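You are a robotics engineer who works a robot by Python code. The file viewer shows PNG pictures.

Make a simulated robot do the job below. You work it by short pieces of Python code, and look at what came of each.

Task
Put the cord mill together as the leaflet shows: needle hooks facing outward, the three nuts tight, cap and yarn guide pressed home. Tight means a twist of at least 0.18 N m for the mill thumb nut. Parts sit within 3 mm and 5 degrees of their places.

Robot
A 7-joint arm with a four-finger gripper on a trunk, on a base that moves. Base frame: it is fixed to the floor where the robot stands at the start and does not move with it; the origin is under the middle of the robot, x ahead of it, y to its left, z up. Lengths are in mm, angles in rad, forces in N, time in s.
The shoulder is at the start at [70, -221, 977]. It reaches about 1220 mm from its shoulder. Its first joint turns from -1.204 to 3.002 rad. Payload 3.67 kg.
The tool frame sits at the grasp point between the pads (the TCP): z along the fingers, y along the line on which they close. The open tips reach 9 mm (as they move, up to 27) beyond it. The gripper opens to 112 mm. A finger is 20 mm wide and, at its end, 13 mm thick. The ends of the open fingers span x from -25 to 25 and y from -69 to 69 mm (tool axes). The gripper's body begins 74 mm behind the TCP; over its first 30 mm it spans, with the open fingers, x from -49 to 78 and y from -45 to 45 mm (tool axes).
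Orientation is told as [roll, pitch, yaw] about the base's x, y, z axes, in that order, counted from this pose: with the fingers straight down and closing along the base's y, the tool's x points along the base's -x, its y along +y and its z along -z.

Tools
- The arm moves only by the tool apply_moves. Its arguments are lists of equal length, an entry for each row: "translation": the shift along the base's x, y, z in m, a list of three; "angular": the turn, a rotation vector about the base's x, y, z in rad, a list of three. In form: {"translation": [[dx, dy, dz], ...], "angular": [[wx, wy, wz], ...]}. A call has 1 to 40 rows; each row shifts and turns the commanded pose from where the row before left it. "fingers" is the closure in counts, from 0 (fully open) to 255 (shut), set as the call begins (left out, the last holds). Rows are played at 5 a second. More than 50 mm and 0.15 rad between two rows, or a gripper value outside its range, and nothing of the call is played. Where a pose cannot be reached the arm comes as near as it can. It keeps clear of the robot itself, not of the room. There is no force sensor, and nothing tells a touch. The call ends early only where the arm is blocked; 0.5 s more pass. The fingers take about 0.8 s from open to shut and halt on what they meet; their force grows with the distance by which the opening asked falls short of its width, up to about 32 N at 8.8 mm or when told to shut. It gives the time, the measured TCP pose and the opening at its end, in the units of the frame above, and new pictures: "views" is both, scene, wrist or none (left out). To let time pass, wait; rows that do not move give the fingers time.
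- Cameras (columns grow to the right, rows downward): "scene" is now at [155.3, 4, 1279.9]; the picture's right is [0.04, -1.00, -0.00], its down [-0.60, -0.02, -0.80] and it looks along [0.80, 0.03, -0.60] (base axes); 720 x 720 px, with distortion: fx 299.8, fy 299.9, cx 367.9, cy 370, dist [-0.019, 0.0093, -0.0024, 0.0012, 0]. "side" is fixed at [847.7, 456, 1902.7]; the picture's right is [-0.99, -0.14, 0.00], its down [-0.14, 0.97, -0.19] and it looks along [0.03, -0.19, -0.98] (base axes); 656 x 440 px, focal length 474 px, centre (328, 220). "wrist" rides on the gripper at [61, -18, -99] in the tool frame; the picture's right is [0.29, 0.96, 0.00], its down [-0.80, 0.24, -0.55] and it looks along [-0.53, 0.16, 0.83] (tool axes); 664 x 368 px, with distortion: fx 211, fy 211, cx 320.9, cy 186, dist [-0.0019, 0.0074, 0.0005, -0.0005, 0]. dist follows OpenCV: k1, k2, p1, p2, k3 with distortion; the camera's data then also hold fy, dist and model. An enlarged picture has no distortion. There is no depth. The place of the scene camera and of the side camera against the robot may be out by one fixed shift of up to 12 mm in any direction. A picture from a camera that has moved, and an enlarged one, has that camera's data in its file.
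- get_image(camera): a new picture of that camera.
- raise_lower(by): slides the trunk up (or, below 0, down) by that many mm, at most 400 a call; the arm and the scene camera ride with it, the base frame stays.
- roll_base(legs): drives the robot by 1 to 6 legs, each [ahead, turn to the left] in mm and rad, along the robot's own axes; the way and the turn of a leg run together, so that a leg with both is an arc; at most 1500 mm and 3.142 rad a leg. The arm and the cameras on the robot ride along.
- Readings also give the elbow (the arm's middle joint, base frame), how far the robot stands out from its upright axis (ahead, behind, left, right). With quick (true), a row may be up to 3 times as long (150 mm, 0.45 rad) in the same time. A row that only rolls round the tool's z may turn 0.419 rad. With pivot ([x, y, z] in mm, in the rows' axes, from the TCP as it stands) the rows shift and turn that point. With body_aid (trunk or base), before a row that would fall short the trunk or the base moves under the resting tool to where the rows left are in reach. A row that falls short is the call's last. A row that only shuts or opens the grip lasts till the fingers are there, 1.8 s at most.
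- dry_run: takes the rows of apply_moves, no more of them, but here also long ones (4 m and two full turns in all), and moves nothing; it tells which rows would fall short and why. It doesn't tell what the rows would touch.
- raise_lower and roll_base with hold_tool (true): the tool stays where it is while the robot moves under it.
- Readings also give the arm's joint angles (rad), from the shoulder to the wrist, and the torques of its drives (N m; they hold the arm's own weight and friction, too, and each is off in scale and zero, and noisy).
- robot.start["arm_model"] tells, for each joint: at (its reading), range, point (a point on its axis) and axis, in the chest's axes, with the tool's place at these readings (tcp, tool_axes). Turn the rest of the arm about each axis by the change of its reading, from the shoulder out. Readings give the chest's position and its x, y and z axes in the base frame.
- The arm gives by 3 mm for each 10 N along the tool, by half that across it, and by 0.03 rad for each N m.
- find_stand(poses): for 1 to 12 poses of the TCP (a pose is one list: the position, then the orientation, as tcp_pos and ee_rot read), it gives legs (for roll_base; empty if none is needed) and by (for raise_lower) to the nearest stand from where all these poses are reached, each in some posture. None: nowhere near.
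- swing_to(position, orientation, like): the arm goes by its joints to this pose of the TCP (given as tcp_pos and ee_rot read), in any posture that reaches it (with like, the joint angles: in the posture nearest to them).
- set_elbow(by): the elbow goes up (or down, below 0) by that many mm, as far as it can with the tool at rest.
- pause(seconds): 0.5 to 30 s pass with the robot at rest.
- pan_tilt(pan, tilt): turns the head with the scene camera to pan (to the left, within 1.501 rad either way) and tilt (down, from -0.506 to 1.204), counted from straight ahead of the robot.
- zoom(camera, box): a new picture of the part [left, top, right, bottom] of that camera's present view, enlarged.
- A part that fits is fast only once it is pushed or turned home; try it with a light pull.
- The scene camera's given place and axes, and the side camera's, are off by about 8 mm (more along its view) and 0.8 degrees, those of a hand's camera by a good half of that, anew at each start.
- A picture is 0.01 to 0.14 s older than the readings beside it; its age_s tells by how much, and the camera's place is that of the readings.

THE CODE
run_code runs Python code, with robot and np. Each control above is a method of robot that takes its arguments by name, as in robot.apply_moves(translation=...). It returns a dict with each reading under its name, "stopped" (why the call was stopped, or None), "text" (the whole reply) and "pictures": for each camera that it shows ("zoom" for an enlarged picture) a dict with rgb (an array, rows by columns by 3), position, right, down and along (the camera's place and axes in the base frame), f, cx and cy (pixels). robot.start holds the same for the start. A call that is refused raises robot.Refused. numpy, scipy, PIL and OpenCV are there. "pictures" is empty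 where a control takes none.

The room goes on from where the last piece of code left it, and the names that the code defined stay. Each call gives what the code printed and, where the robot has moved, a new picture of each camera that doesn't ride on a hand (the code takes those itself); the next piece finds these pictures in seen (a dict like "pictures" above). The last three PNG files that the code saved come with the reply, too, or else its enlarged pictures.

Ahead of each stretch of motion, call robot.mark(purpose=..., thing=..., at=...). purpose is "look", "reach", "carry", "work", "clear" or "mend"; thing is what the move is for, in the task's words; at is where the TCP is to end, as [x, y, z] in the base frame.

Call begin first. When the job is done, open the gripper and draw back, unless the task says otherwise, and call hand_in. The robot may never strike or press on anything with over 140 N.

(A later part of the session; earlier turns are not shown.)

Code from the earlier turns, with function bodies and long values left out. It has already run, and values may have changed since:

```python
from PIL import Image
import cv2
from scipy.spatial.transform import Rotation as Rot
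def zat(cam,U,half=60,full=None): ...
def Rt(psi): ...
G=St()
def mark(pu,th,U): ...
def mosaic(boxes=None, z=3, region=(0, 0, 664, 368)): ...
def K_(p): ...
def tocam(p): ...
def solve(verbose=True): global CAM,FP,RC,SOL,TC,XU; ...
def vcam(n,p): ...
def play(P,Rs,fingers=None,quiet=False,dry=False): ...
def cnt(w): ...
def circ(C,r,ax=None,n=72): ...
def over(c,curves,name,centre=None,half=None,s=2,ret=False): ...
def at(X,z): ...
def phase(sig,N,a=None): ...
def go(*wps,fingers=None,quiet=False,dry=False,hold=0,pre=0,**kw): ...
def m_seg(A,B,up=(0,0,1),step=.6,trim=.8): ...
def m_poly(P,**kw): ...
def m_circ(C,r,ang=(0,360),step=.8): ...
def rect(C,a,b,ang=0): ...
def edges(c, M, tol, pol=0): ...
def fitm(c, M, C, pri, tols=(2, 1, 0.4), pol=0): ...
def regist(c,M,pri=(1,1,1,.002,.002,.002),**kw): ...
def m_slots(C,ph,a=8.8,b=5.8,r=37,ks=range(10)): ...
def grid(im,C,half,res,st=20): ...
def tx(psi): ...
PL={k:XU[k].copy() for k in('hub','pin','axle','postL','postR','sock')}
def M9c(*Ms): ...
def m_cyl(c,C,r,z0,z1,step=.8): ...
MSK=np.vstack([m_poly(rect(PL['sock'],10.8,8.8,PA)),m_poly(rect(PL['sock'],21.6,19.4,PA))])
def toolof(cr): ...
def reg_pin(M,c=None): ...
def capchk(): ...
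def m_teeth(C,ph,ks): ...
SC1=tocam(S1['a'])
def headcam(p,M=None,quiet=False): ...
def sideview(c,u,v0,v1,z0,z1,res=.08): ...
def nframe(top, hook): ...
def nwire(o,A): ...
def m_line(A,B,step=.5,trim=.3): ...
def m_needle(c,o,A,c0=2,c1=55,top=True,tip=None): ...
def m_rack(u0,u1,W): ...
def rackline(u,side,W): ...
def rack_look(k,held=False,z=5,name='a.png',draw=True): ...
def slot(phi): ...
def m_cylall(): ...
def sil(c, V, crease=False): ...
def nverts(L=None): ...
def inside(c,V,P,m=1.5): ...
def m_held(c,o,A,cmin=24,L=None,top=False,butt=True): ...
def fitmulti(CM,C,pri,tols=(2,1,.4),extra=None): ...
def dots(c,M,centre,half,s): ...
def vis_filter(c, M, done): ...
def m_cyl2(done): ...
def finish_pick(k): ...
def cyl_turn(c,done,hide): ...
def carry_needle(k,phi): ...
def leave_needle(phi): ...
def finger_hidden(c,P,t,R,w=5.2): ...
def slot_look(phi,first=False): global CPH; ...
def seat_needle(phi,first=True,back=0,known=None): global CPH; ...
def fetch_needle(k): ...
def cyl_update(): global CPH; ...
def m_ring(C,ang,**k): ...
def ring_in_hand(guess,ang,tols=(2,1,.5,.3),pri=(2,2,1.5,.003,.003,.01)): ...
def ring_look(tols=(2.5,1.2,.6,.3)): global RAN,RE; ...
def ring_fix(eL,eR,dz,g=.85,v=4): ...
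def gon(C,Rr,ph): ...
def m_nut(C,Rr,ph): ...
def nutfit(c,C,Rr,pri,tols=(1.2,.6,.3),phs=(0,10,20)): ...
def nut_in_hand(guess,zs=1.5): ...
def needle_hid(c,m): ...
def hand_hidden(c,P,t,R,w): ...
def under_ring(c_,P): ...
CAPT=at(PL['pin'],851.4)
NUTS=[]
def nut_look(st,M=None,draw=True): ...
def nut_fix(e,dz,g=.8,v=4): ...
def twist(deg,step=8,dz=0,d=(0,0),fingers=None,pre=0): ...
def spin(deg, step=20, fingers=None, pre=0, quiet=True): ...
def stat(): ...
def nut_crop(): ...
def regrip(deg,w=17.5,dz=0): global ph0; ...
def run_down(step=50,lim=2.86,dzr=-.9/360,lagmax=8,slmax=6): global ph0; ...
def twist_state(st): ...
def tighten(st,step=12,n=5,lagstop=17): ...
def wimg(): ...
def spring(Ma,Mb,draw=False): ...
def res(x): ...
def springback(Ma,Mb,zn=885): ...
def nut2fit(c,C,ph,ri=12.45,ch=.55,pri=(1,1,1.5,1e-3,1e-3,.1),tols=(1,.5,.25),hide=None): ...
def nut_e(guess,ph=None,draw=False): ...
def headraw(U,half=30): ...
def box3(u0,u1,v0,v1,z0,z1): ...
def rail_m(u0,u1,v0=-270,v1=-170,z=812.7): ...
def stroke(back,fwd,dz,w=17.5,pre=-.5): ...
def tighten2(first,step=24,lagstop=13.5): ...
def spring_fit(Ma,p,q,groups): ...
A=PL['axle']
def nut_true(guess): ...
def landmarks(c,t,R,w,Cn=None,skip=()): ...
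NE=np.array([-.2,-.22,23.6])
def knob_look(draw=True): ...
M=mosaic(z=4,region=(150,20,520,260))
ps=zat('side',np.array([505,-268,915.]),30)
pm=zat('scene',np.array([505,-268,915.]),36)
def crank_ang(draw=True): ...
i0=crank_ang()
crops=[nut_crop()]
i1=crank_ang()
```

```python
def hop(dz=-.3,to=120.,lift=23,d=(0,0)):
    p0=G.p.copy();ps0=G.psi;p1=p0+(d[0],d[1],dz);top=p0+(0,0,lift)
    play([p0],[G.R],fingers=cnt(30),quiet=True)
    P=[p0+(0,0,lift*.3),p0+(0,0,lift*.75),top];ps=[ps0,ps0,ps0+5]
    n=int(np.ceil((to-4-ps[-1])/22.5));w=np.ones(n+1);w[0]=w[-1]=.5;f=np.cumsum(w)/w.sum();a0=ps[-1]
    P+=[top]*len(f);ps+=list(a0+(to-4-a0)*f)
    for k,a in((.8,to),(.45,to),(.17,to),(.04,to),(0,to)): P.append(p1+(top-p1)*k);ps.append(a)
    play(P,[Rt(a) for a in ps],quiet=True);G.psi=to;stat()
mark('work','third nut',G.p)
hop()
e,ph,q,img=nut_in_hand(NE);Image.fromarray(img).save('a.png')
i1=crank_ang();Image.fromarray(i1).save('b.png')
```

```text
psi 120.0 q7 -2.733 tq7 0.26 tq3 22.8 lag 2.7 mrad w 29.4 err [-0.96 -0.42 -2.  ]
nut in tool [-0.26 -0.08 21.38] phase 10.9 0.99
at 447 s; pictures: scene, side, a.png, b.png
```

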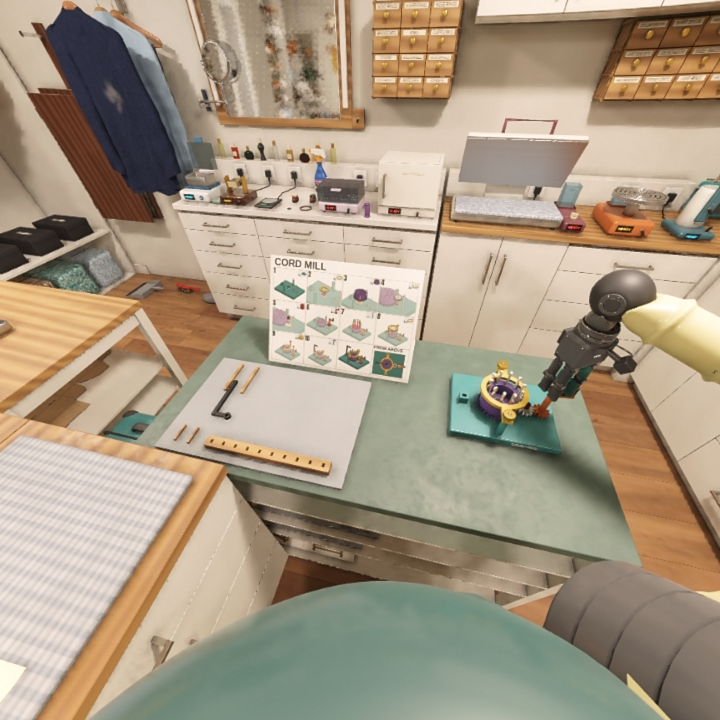

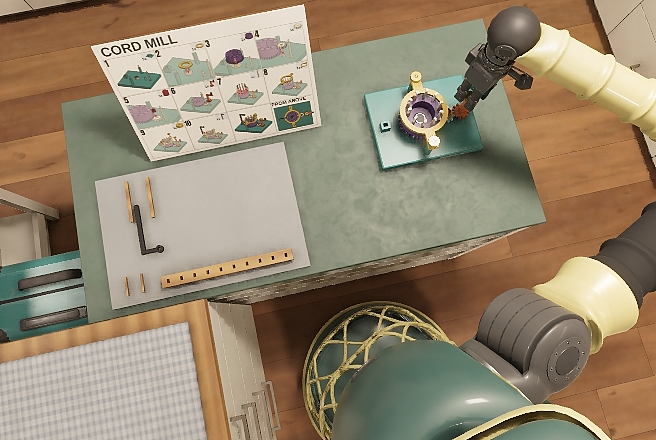

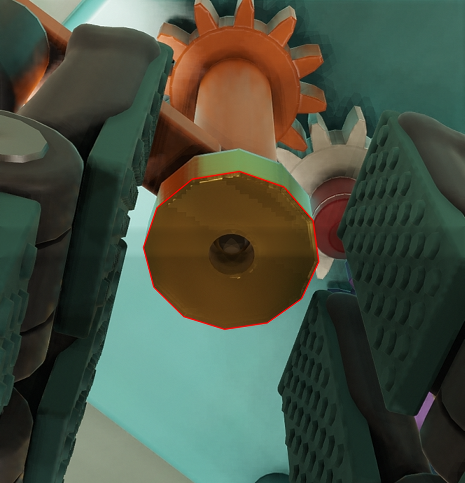

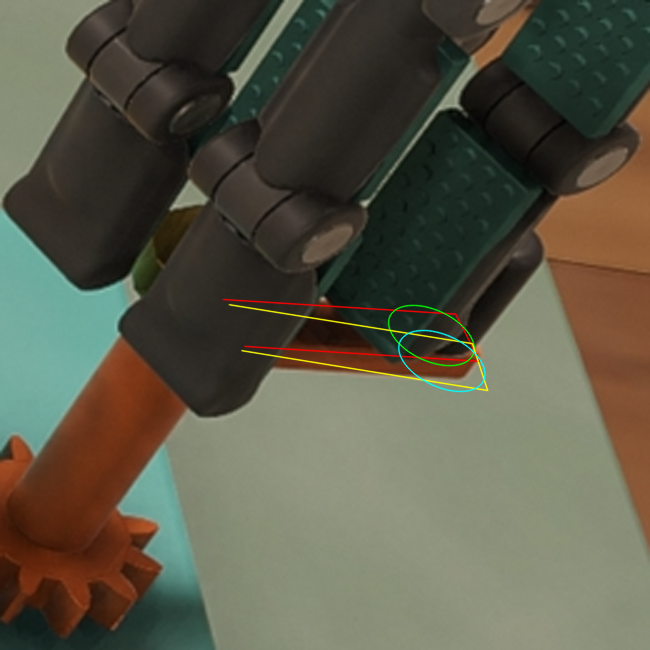

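```python
NE=np.array([0,-.2,21.4])
play([G.p+(0,0,-.5)],[G.R],fingers=255,quiet=True);stat()
e,ph,q,img=nut_in_hand(NE)
spin(319,step=17)
e,ph,q,img=nut_in_hand(NE);crops=[nut_crop()]
i1=crank_ang();Image.fromarray(np.hstack([cv2.resize(i1,(370,370))]+crops)).save('b.png')
```

```text
psi 120.0 q7 -2.733 tq7 0.10 tq3 22.1 lag 2.7 mrad w 21.9 err [-0.8  -0.59 -1.2 ]
nut in tool [ 0.07 -0.19 21.67] phase 11.2 0.94
psi -199.0 q7 2.841 tq7 0.20 tq3 23.9 lag 2.1 mrad w 21.9 err [-0.51 -1.23 -1.7 ]
nut in tool [ 0.16 -0.23 21.39] phase 11.7 0.84
at 452 s; pictures: scene, side, b.png
```

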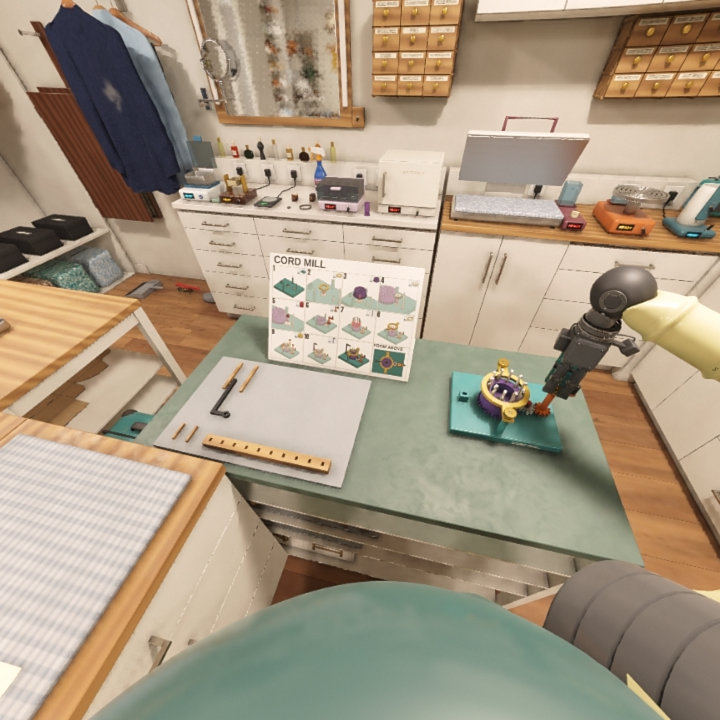

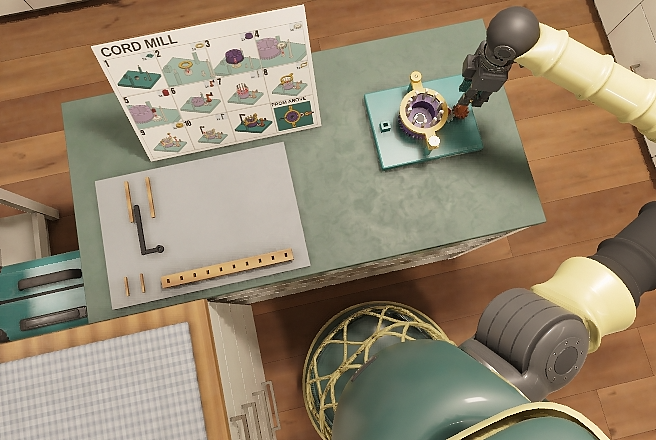

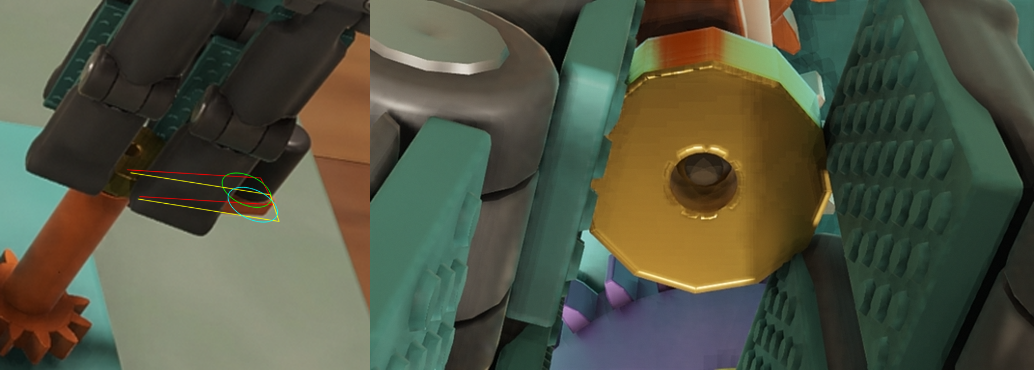

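```python
hop(dz=0.2)
e,ph,q,img=nut_in_hand(NE)
if np.hypot(*e[:2])<1.5 and 19<e[2]<24.5:
    play([G.p+(0,0,-.6)],[G.R],fingers=255,quiet=True);stat()
    e,ph,q,img=nut_in_hand(NE)
    spin(319,step=17)
    e,ph,q,img=nut_in_hand(NE)
crops=[nut_crop()]
i1=crank_ang();Image.fromarray(np.hstack([cv2.resize(i1,(370,370))]+crops)).save('b.png')
```

```text
psi 120.0 q7 -2.726 tq7 0.46 tq3 22.9 lag -0.3 mrad w 29.7 err [-1.32  0.89 -0.5 ]
nut in tool [-0.23 -0.37 22.35] phase 22.8 0.96
psi 120.0 q7 -2.728 tq7 0.38 tq3 23.3 lag -2.3 mrad w 21.9 err [-1.61  0.67 -0.3 ]
nut in tool [-0.11 -0.18 21.83] phase 23.3 0.86
psi -199.0 q7 2.836 tq7 0.32 tq3 23.5 lag 1.1 mrad w 21.9 err [-2.17 -0.82 -1.  ]
nut in tool [-0.   -0.22 21.65] phase 23.9 0.87
at 462 s; pictures: scene, side, b.png
```

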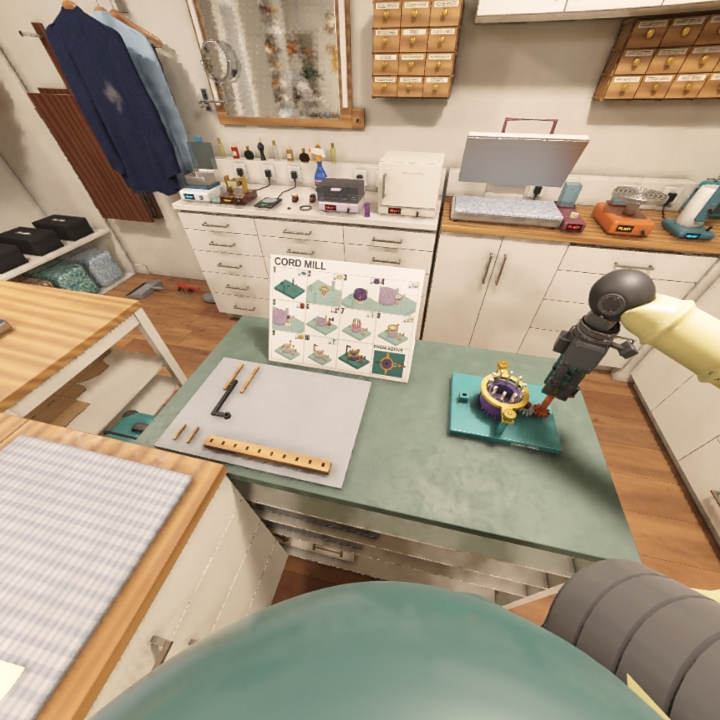

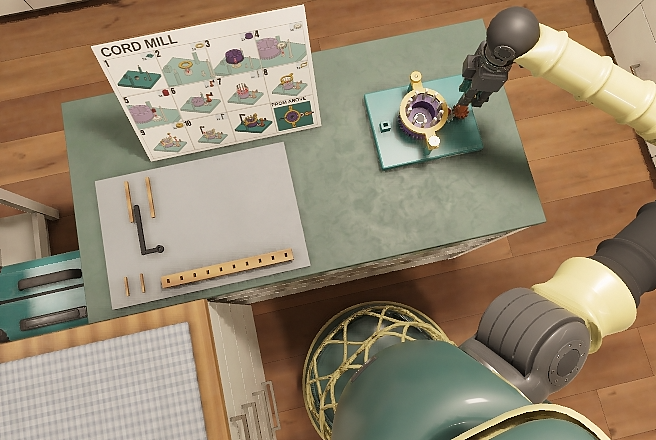

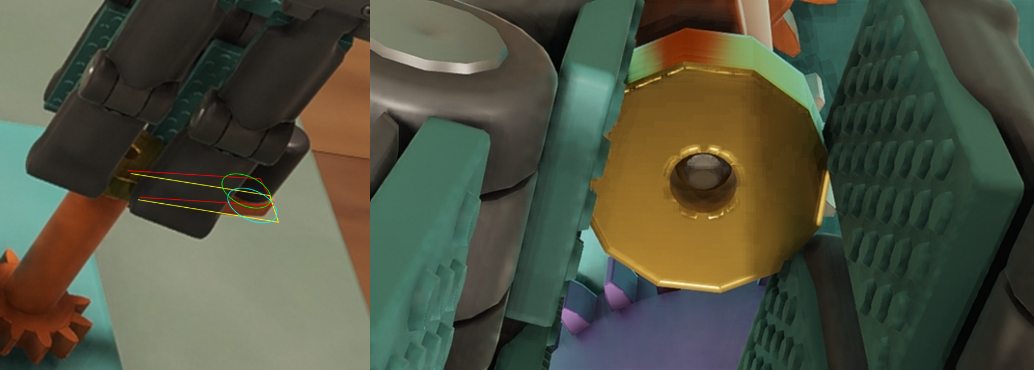

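```python
hop(dz=0.0)
e,ph,q,img=nut_in_hand(NE)
if np.hypot(*e[:2])<1.5 and 19<e[2]<24.5:
    play([G.p+(0,0,-.5)],[G.R],fingers=255,quiet=True);stat()
    e,ph0,q,img=nut_in_hand(NE)
    spin(190,step=16);e,ph,q,img=nut_in_hand(NE)
    lag,tq=stat()
    if lag<13:
        twist(45,step=7.5);e,ph,q,img=nut_in_hand(NE);lag,tq=stat()
    if lag<17:
        twist(30,step=6);e,ph,q,img=nut_in_hand(NE)
crops=[nut_crop()]
i1=crank_ang();Image.fromarray(np.hstack([cv2.resize(i1,(370,370))]+crops)).save('b.png')
```

```text
psi 120.0 q7 -2.723 tq7 0.21 tq3 23.5 lag -3.3 mrad w 29.9 err [-0.48 -1.14  0.1 ]
nut in tool [-0.43 -0.78 22.11] phase 5.2 1.0
psi 120.0 q7 -2.733 tq7 0.36 tq3 21.3 lag 3.7 mrad w 22.4 err [-0.43 -0.73 -1.  ]
nut in tool [-0.14 -0.21 22.51] phase 5.4 0.95
psi -70.0 q7 0.574 tq7 0.71 tq3 24.0 lag 12.6 mrad w 23.1 err [-0.91 -0.01 -1.6 ]
nut in tool [-0.   -0.18 21.74] phase 17.8 0.87
psi -70.0 q7 0.574 tq7 0.71 tq3 24.0 lag 12.6 mrad w 23.1 err [-0.91 -0.01 -1.6 ]
psi -115.0 q7 1.356 tq7 0.73 tq3 24.1 lag 18.0 mrad w 23.1 err [-0.97  0.11 -1.1 ]
nut in tool [-0.92  0.04 23.78] phase 2.7 0.88
psi -115.0 q7 1.356 tq7 0.73 tq3 24.1 lag 18.0 mrad w 23.1 err [-0.97  0.11 -1.1 ]
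at 473 s; pictures: scene, side, b.png
```

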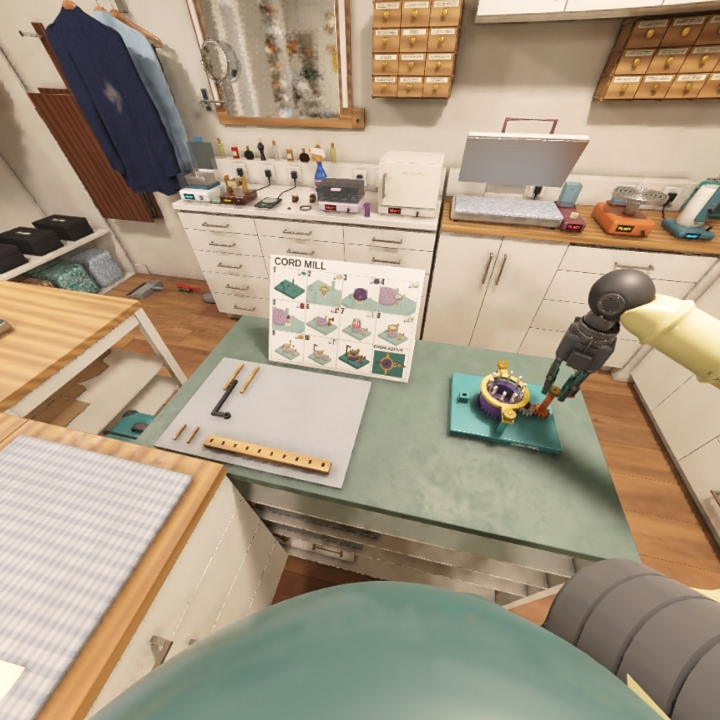

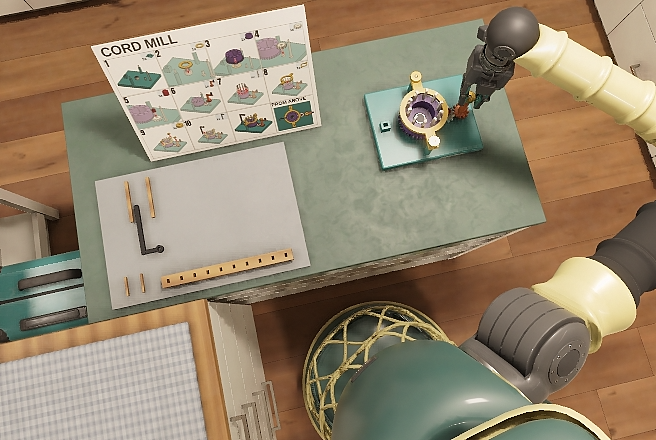

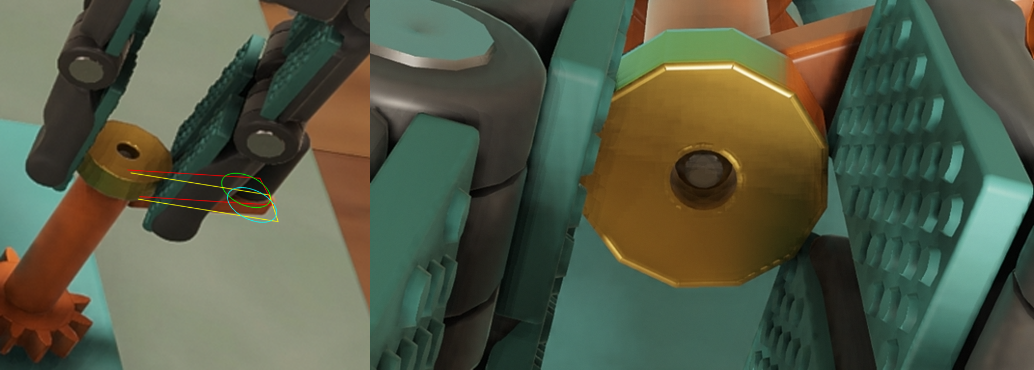

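```python
Ma,ca=wimg()
mark('clear','third nut',G.p)
play([G.p],[G.R],fingers=cnt(28),quiet=True);stat()
Mb,cb=wimg();p,q=spring(Ma,Mb)
i1=crank_ang();Image.fromarray(i1).save('b.png')
```

```text
psi -115.0 q7 1.372 tq7 0.28 tq3 23.8 lag -1.0 mrad w 28.3 err [ 0.13 -0.94  0.3 ]
at 473 s; pictures: scene, side, a.png, b.png
```

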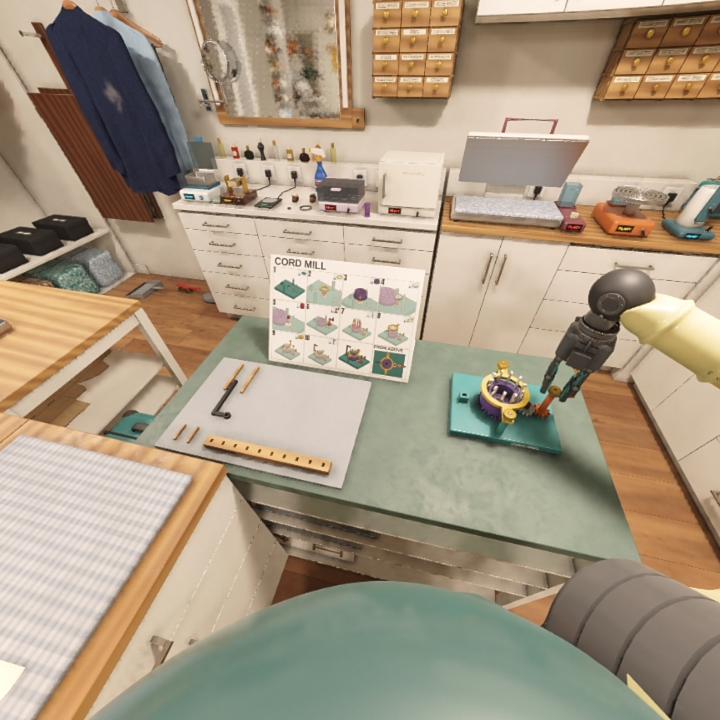

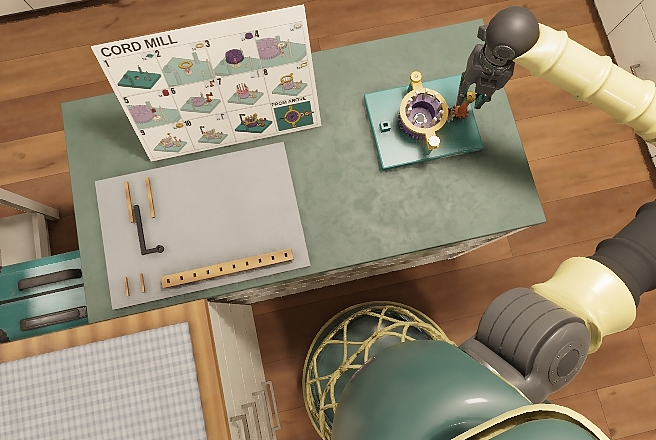

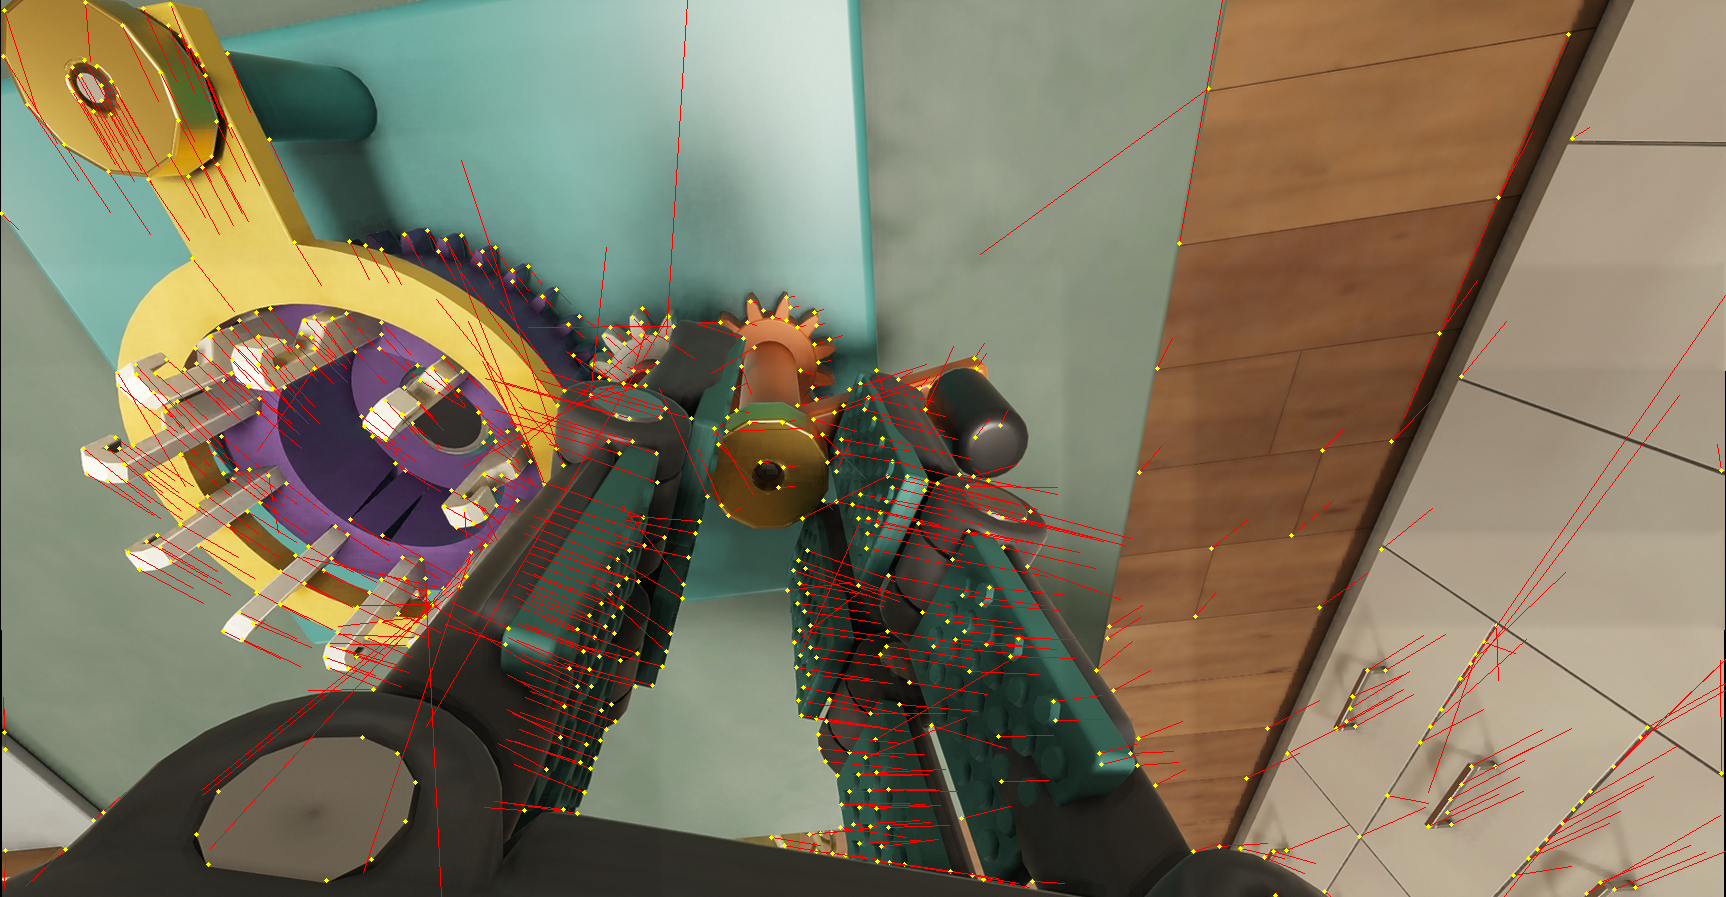

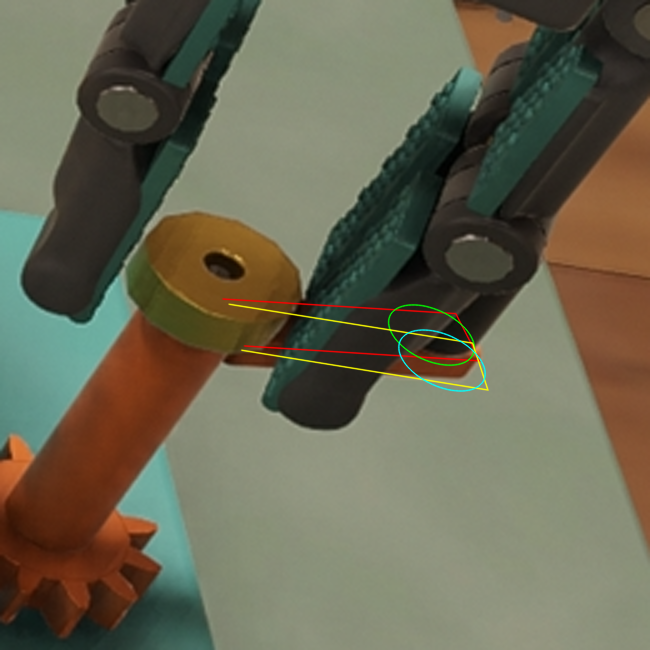

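```python
spring_fit(Ma,p,q,[((60,50,230,180),895),((80,340,380,680),900),((340,225,600,350),832),((1330,650,1640,897),500),((1130,360,1330,630),0),((740,285,830,380),832),((965,415,1010,445),924)])
NUTS.append(A+(0,0,1.6))
z1=robot.zoom(camera='scene',box=[300,335,410,385])['pictures']['zoom'];Image.fromarray(cv2.resize(z1['rgb'],None,fx=2,fy=2,interpolation=cv2.INTER_CUBIC)).save('a.png');print(z1['rgb'].shape)
ch=headraw([1315,-145,812],26);cs=vcam('side',zat('side',np.array([1315,-148,812.]),48))
Image.fromarray(cv2.resize(ch['rgb'],None,fx=1.6,fy=1.6,interpolation=cv2.INTER_CUBIC)).save('b.png');Image.fromarray(cv2.resize(cs['rgb'],None,fx=2.4,fy=2.4,interpolation=cv2.INTER_CUBIC)).save('c.png')
```

```text
spring-back [ 0.66 -0.34  0.54] [  0.46  -0.51 -15.3 ] res 0.24650390478507234 195 => 0.51 Nm
(720, 720, 3)
at 473 s; pictures: a.png, b.png, c.png
```

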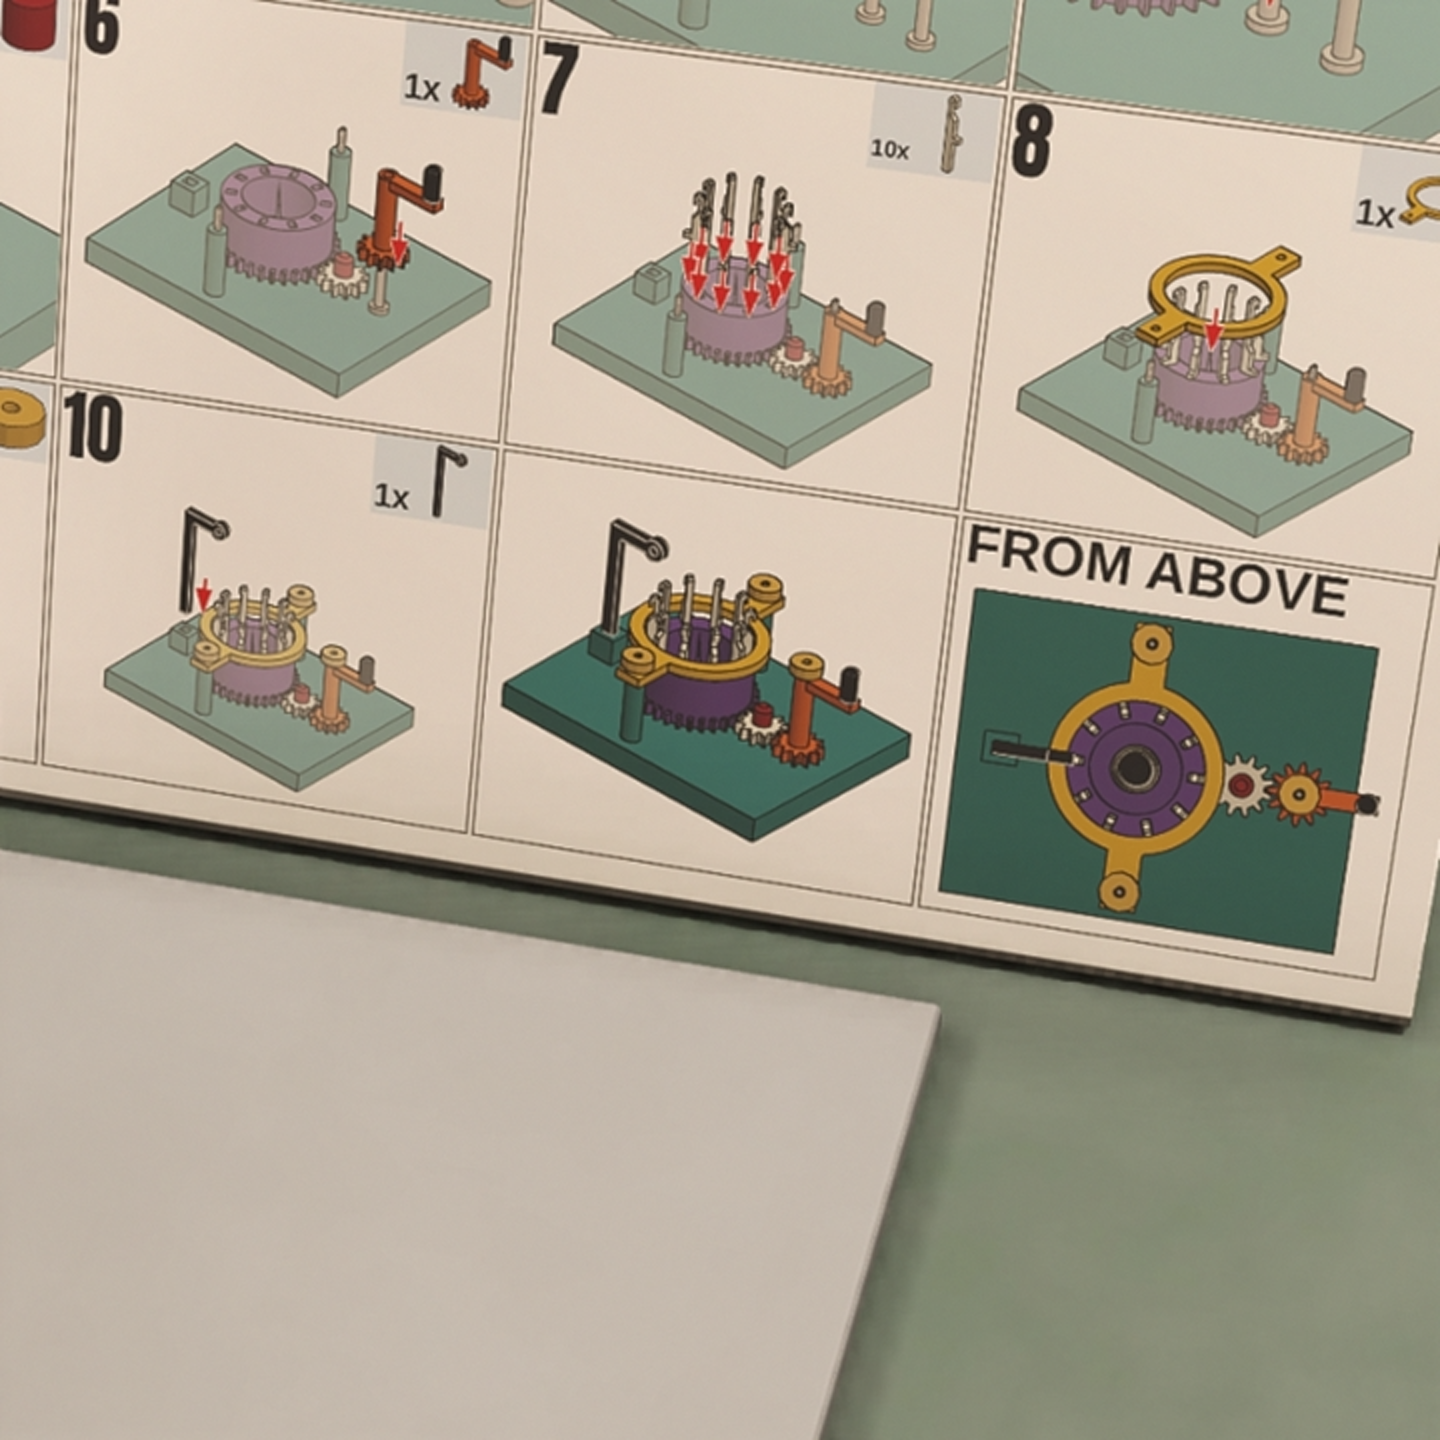

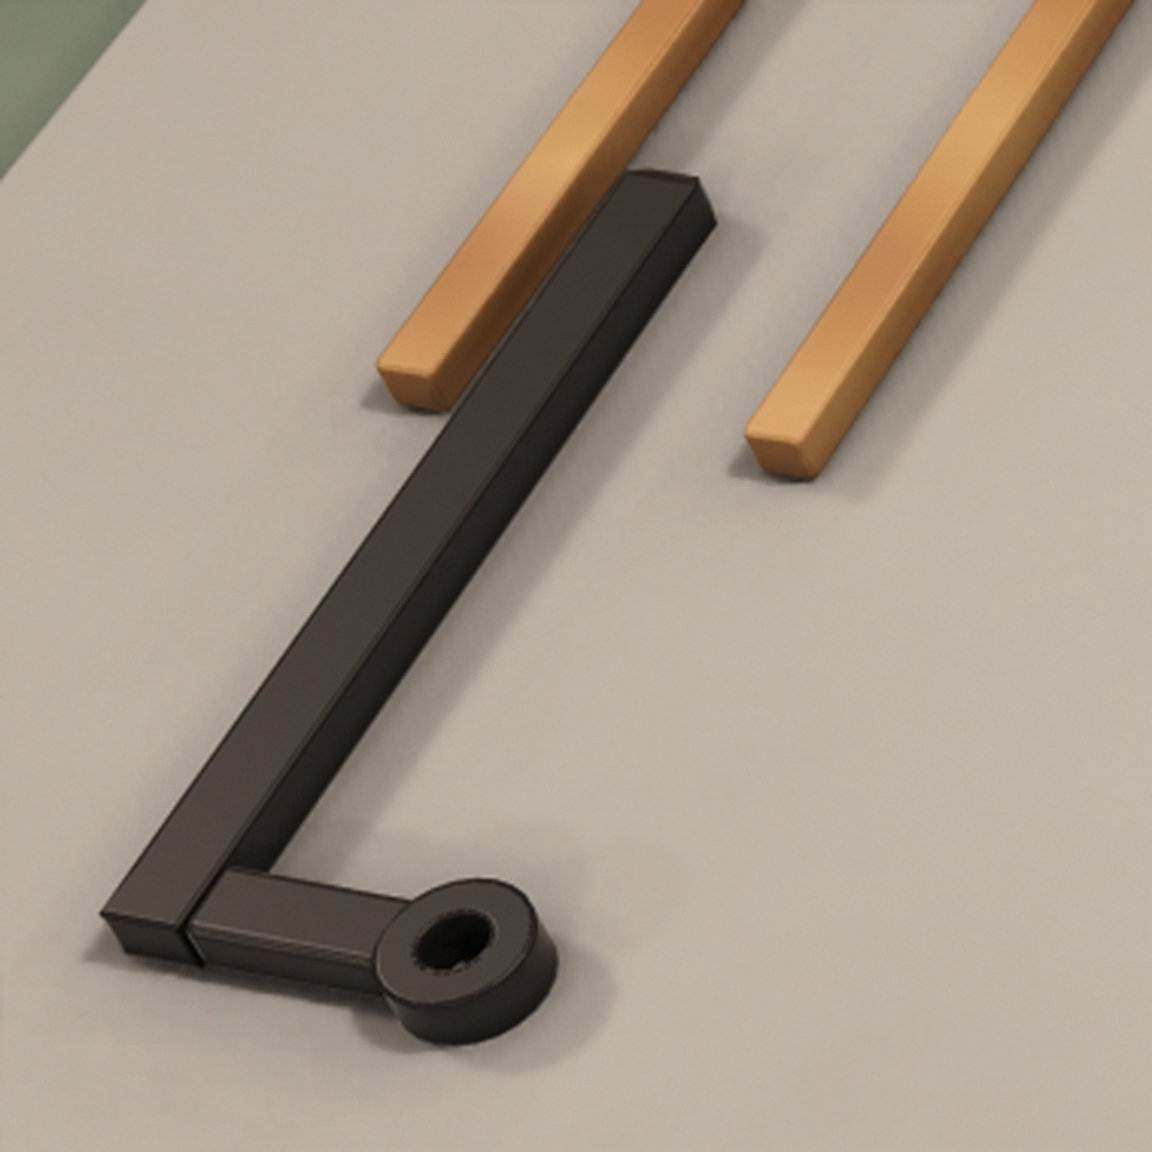

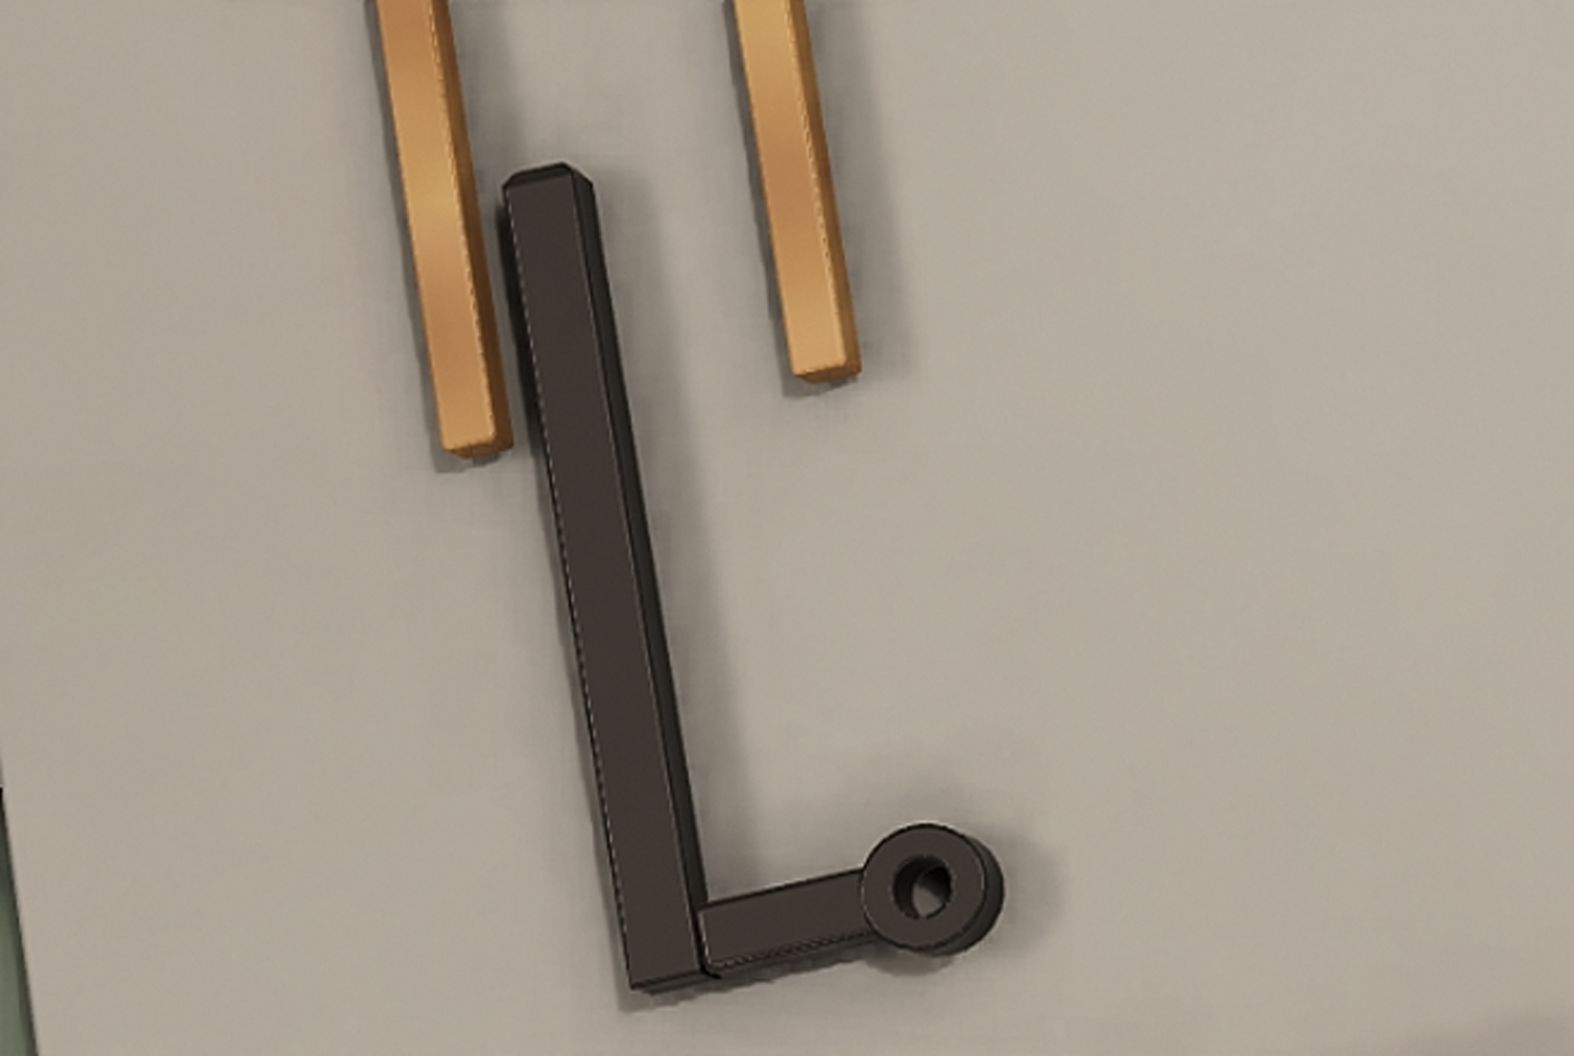

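```python
for j in robot.start['arm_model']['joints'] if isinstance(robot.start['arm_model'],dict) and 'joints' in robot.start['arm_model'] else []: print(j)
def guide_m(c,B,ang,vis='top'):
    # B: centre of the bottom end (lying), ang: heading of the post
    d=np.array([np.cos(np.radians(ang)),np.sin(np.radians(ang)),0]);n=np.array([-d[1],d[0],0]);z=np.array([0,0,1.])  # n = toward the arm
    P=lambda s,a,h:B+s*d+a*n+h*z
    L=GL
    return M9c(m_line(P(3,-5,4),P(L,-5,4)),m_line(P(3,5,-4),P(L-11,5,-4)),m_line(P(L,-5,4),P(L,5,4),.2),m_line(P(2,-5,4),P(2,5,4),.3),m_circ(P(L-5,38,4),9,step=.4),m_circ(P(L-5,38,4),4,step=.4))
def guide_curves(B,Rg):
    # Rg columns: along the post, toward the arm, third
    P=lambda s,a,h:B+Rg@np.array([s,a,h]);L=GL;o=[]
    for h in(4,-4): o.append(np.array([P(2,-5,h),P(L,-5,h),P(L,5,h),P(2,5,h),P(2,-5,h)]))
    o.append(np.array([P(0,-3.6,2.6),P(0,3.6,2.6),P(0,3.6,-2.6),P(0,-3.6,-2.6),P(0,-3.6,2.6)]))
    a=np.linspace(0,2*np.pi,40);o.append(np.array([P(L-5+9*np.cos(b),38+9*np.sin(b),4) for b in a]));return o
GL=120;B=np.array([1329,-208.5,811.]);ang=90
for it in range(2):
    x,q=fitmulti([(ch,guide_m(ch,B,ang)),(cs,guide_m(cs,B,ang))],B,(2,2,.7,1e-4,1e-4,.02),tols=(2,1,.5));B=B+x[:3];ang+=np.degrees(x[5]);print(B,ang,q)
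Rg=Rot.from_euler('z',ang,degrees=True).as_matrix()
Image.fromarray(over(ch,guide_curves(B,Rg),None,s=1.4,ret=True)).save('b.png');Image.fromarray(over(cs,guide_curves(B,Rg),None,s=2,ret=True)).save('c.png')
SK=PL['sock'];c2=vcam('side',zat('side',SK,12));over(c2,[rect(SK,10.8,8.8,0) if False else box3(SK[0]-5.4,SK[0]+5.4,SK[1]-4.4,SK[1]+4.4,SK[2]-20,SK[2])[0],box3(SK[0]-5.4,SK[0]+5.4,SK[1]-4.4,SK[1]+4.4,SK[2]-20,SK[2])[1]],'a.png',s=1.2)
```

```text
[1329.7  -208.27  811.21] 90.65195940755467 [0.51, 0.64]
[1329.71 -208.27  811.22] 90.65651460937255 [0.52, 0.64]
at 473 s; pictures: b.png, c.png, a.png
```

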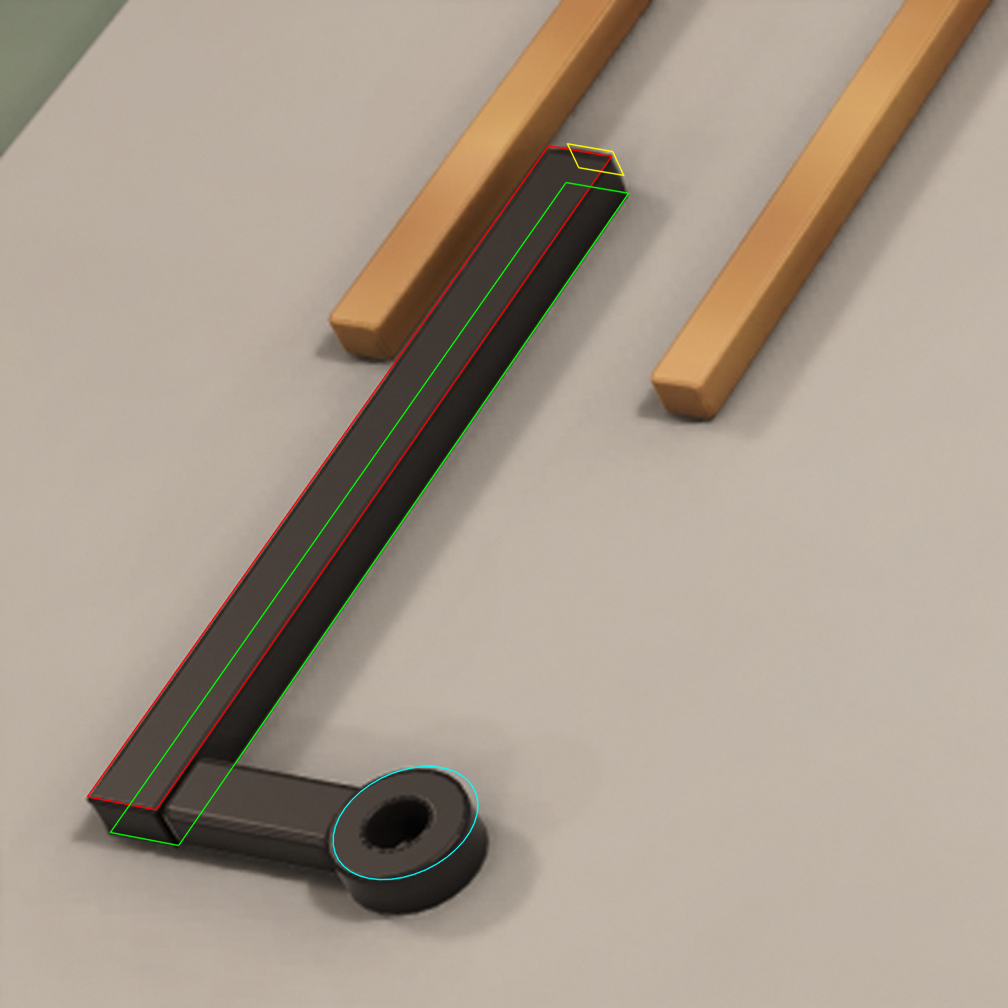

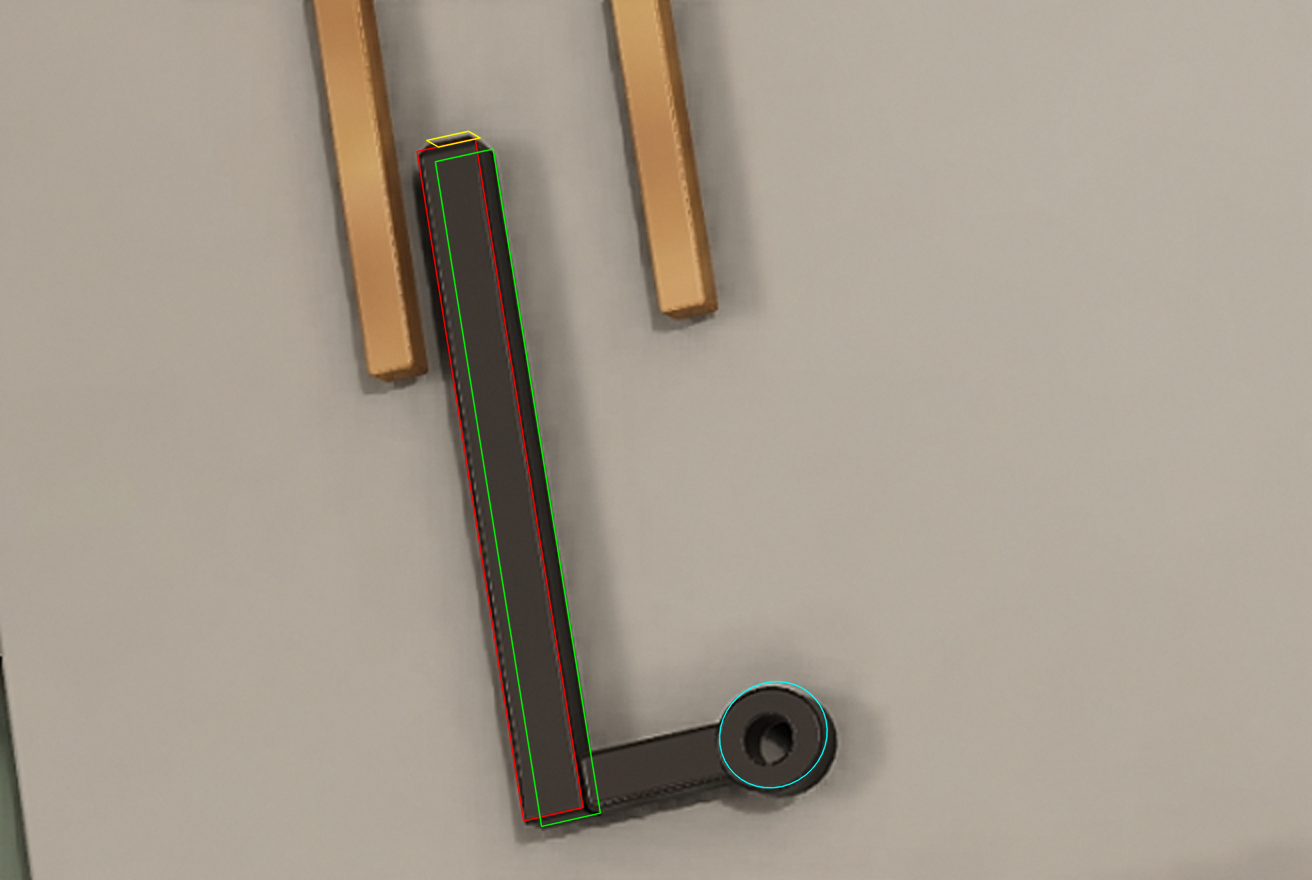

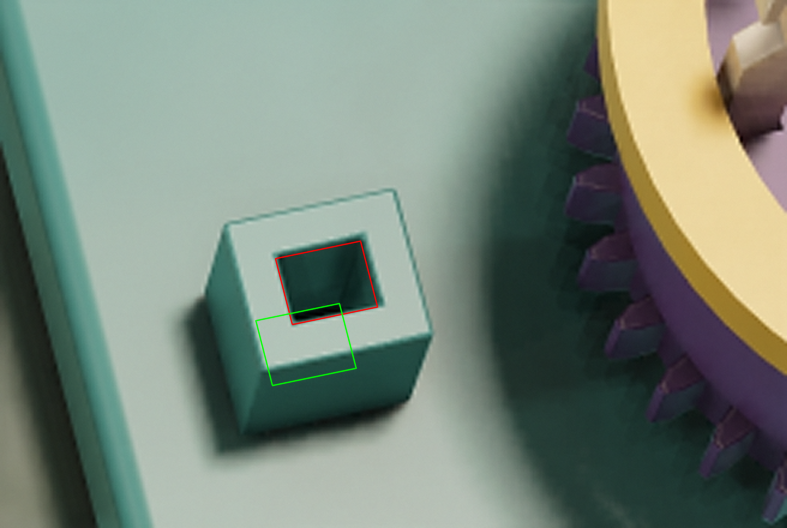

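```python
AM=robot.start['arm_model'];print(AM if len(str(AM))<2500 else str(AM)[:2500])
pf=robot.get_image(camera='scene')['pictures']['scene'];sf=robot.get_image(camera='side')['pictures']['side']
def zc(cam,px,half):
    if cam=='scene':
        pm=robot.zoom(camera='scene',box=[px[0]-half,px[1]-half,px[0]+half,px[1]+half])['pictures']['zoom'];c0=CAM['sc1'];cc=tocam(pm);Rr=cc['R'].T@SC1['R'];return dict(cc,t=c0['t']+(cc['t']-SC1['t']),R=c0['R']@Rr.T)
    return vcam('side',robot.zoom(camera='side',box=[px[0]-half,px[1]-int(half*.67),px[0]+half,px[1]+int(half*.67)])['pictures']['zoom'])
c1=zc('scene',(215,450),60);c2=zc('side',(200,290),82)
Image.fromarray(np.hstack([c1['rgb'],np.pad(c2['rgb'],((0,720-c2['rgb'].shape[0]),(0,0),(0,0)))])).save('a.png')
```

```text
{'at': [2.18027, 0.14015, 1.63415, 1.85127, 2.19056, 1.54025, -1.41965], 'range': [[-1.15192, 2.96706], [-0.40143, 2.56563], [-2.56563, 2.56563], [0.03491, 2.51327], [-2.86234, 2.86234], [-2.00713, 2.00713], [-3.00197, 3.00197]], 'point': [[69.8, -136.0, 0.1], [69.8, -221.3, 0.1], [196.5, -243.1, 88.6], [494.8, -257.8, 299.8], [501.1, -100.9, 316.3], [452.2, 221.7, 306.4], [452.3, 221.7, 251.4]], 'axis': [[0.0, -1.0, 0.0001], [0.5726, -0.0001, -0.8198], [0.8118, -0.1396, 0.567], [-0.5787, -0.0625, 0.8131], [-0.1498, 0.9882, -0.0306], [-0.9887, -0.1499, -0.0009], [0.0008, 0.0001, -1.0]], 'slides': [False, False, False, False, False, False, False], 'tcp': [452.4, 221.7, 84.9], 'tool_axes': [[-1.0, 0.0008, -0.0008], [0.0008, 1.0, 0.0001], [0.0008, 0.0001, -1.0]]}
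at 473 s; pictures: a.png
```

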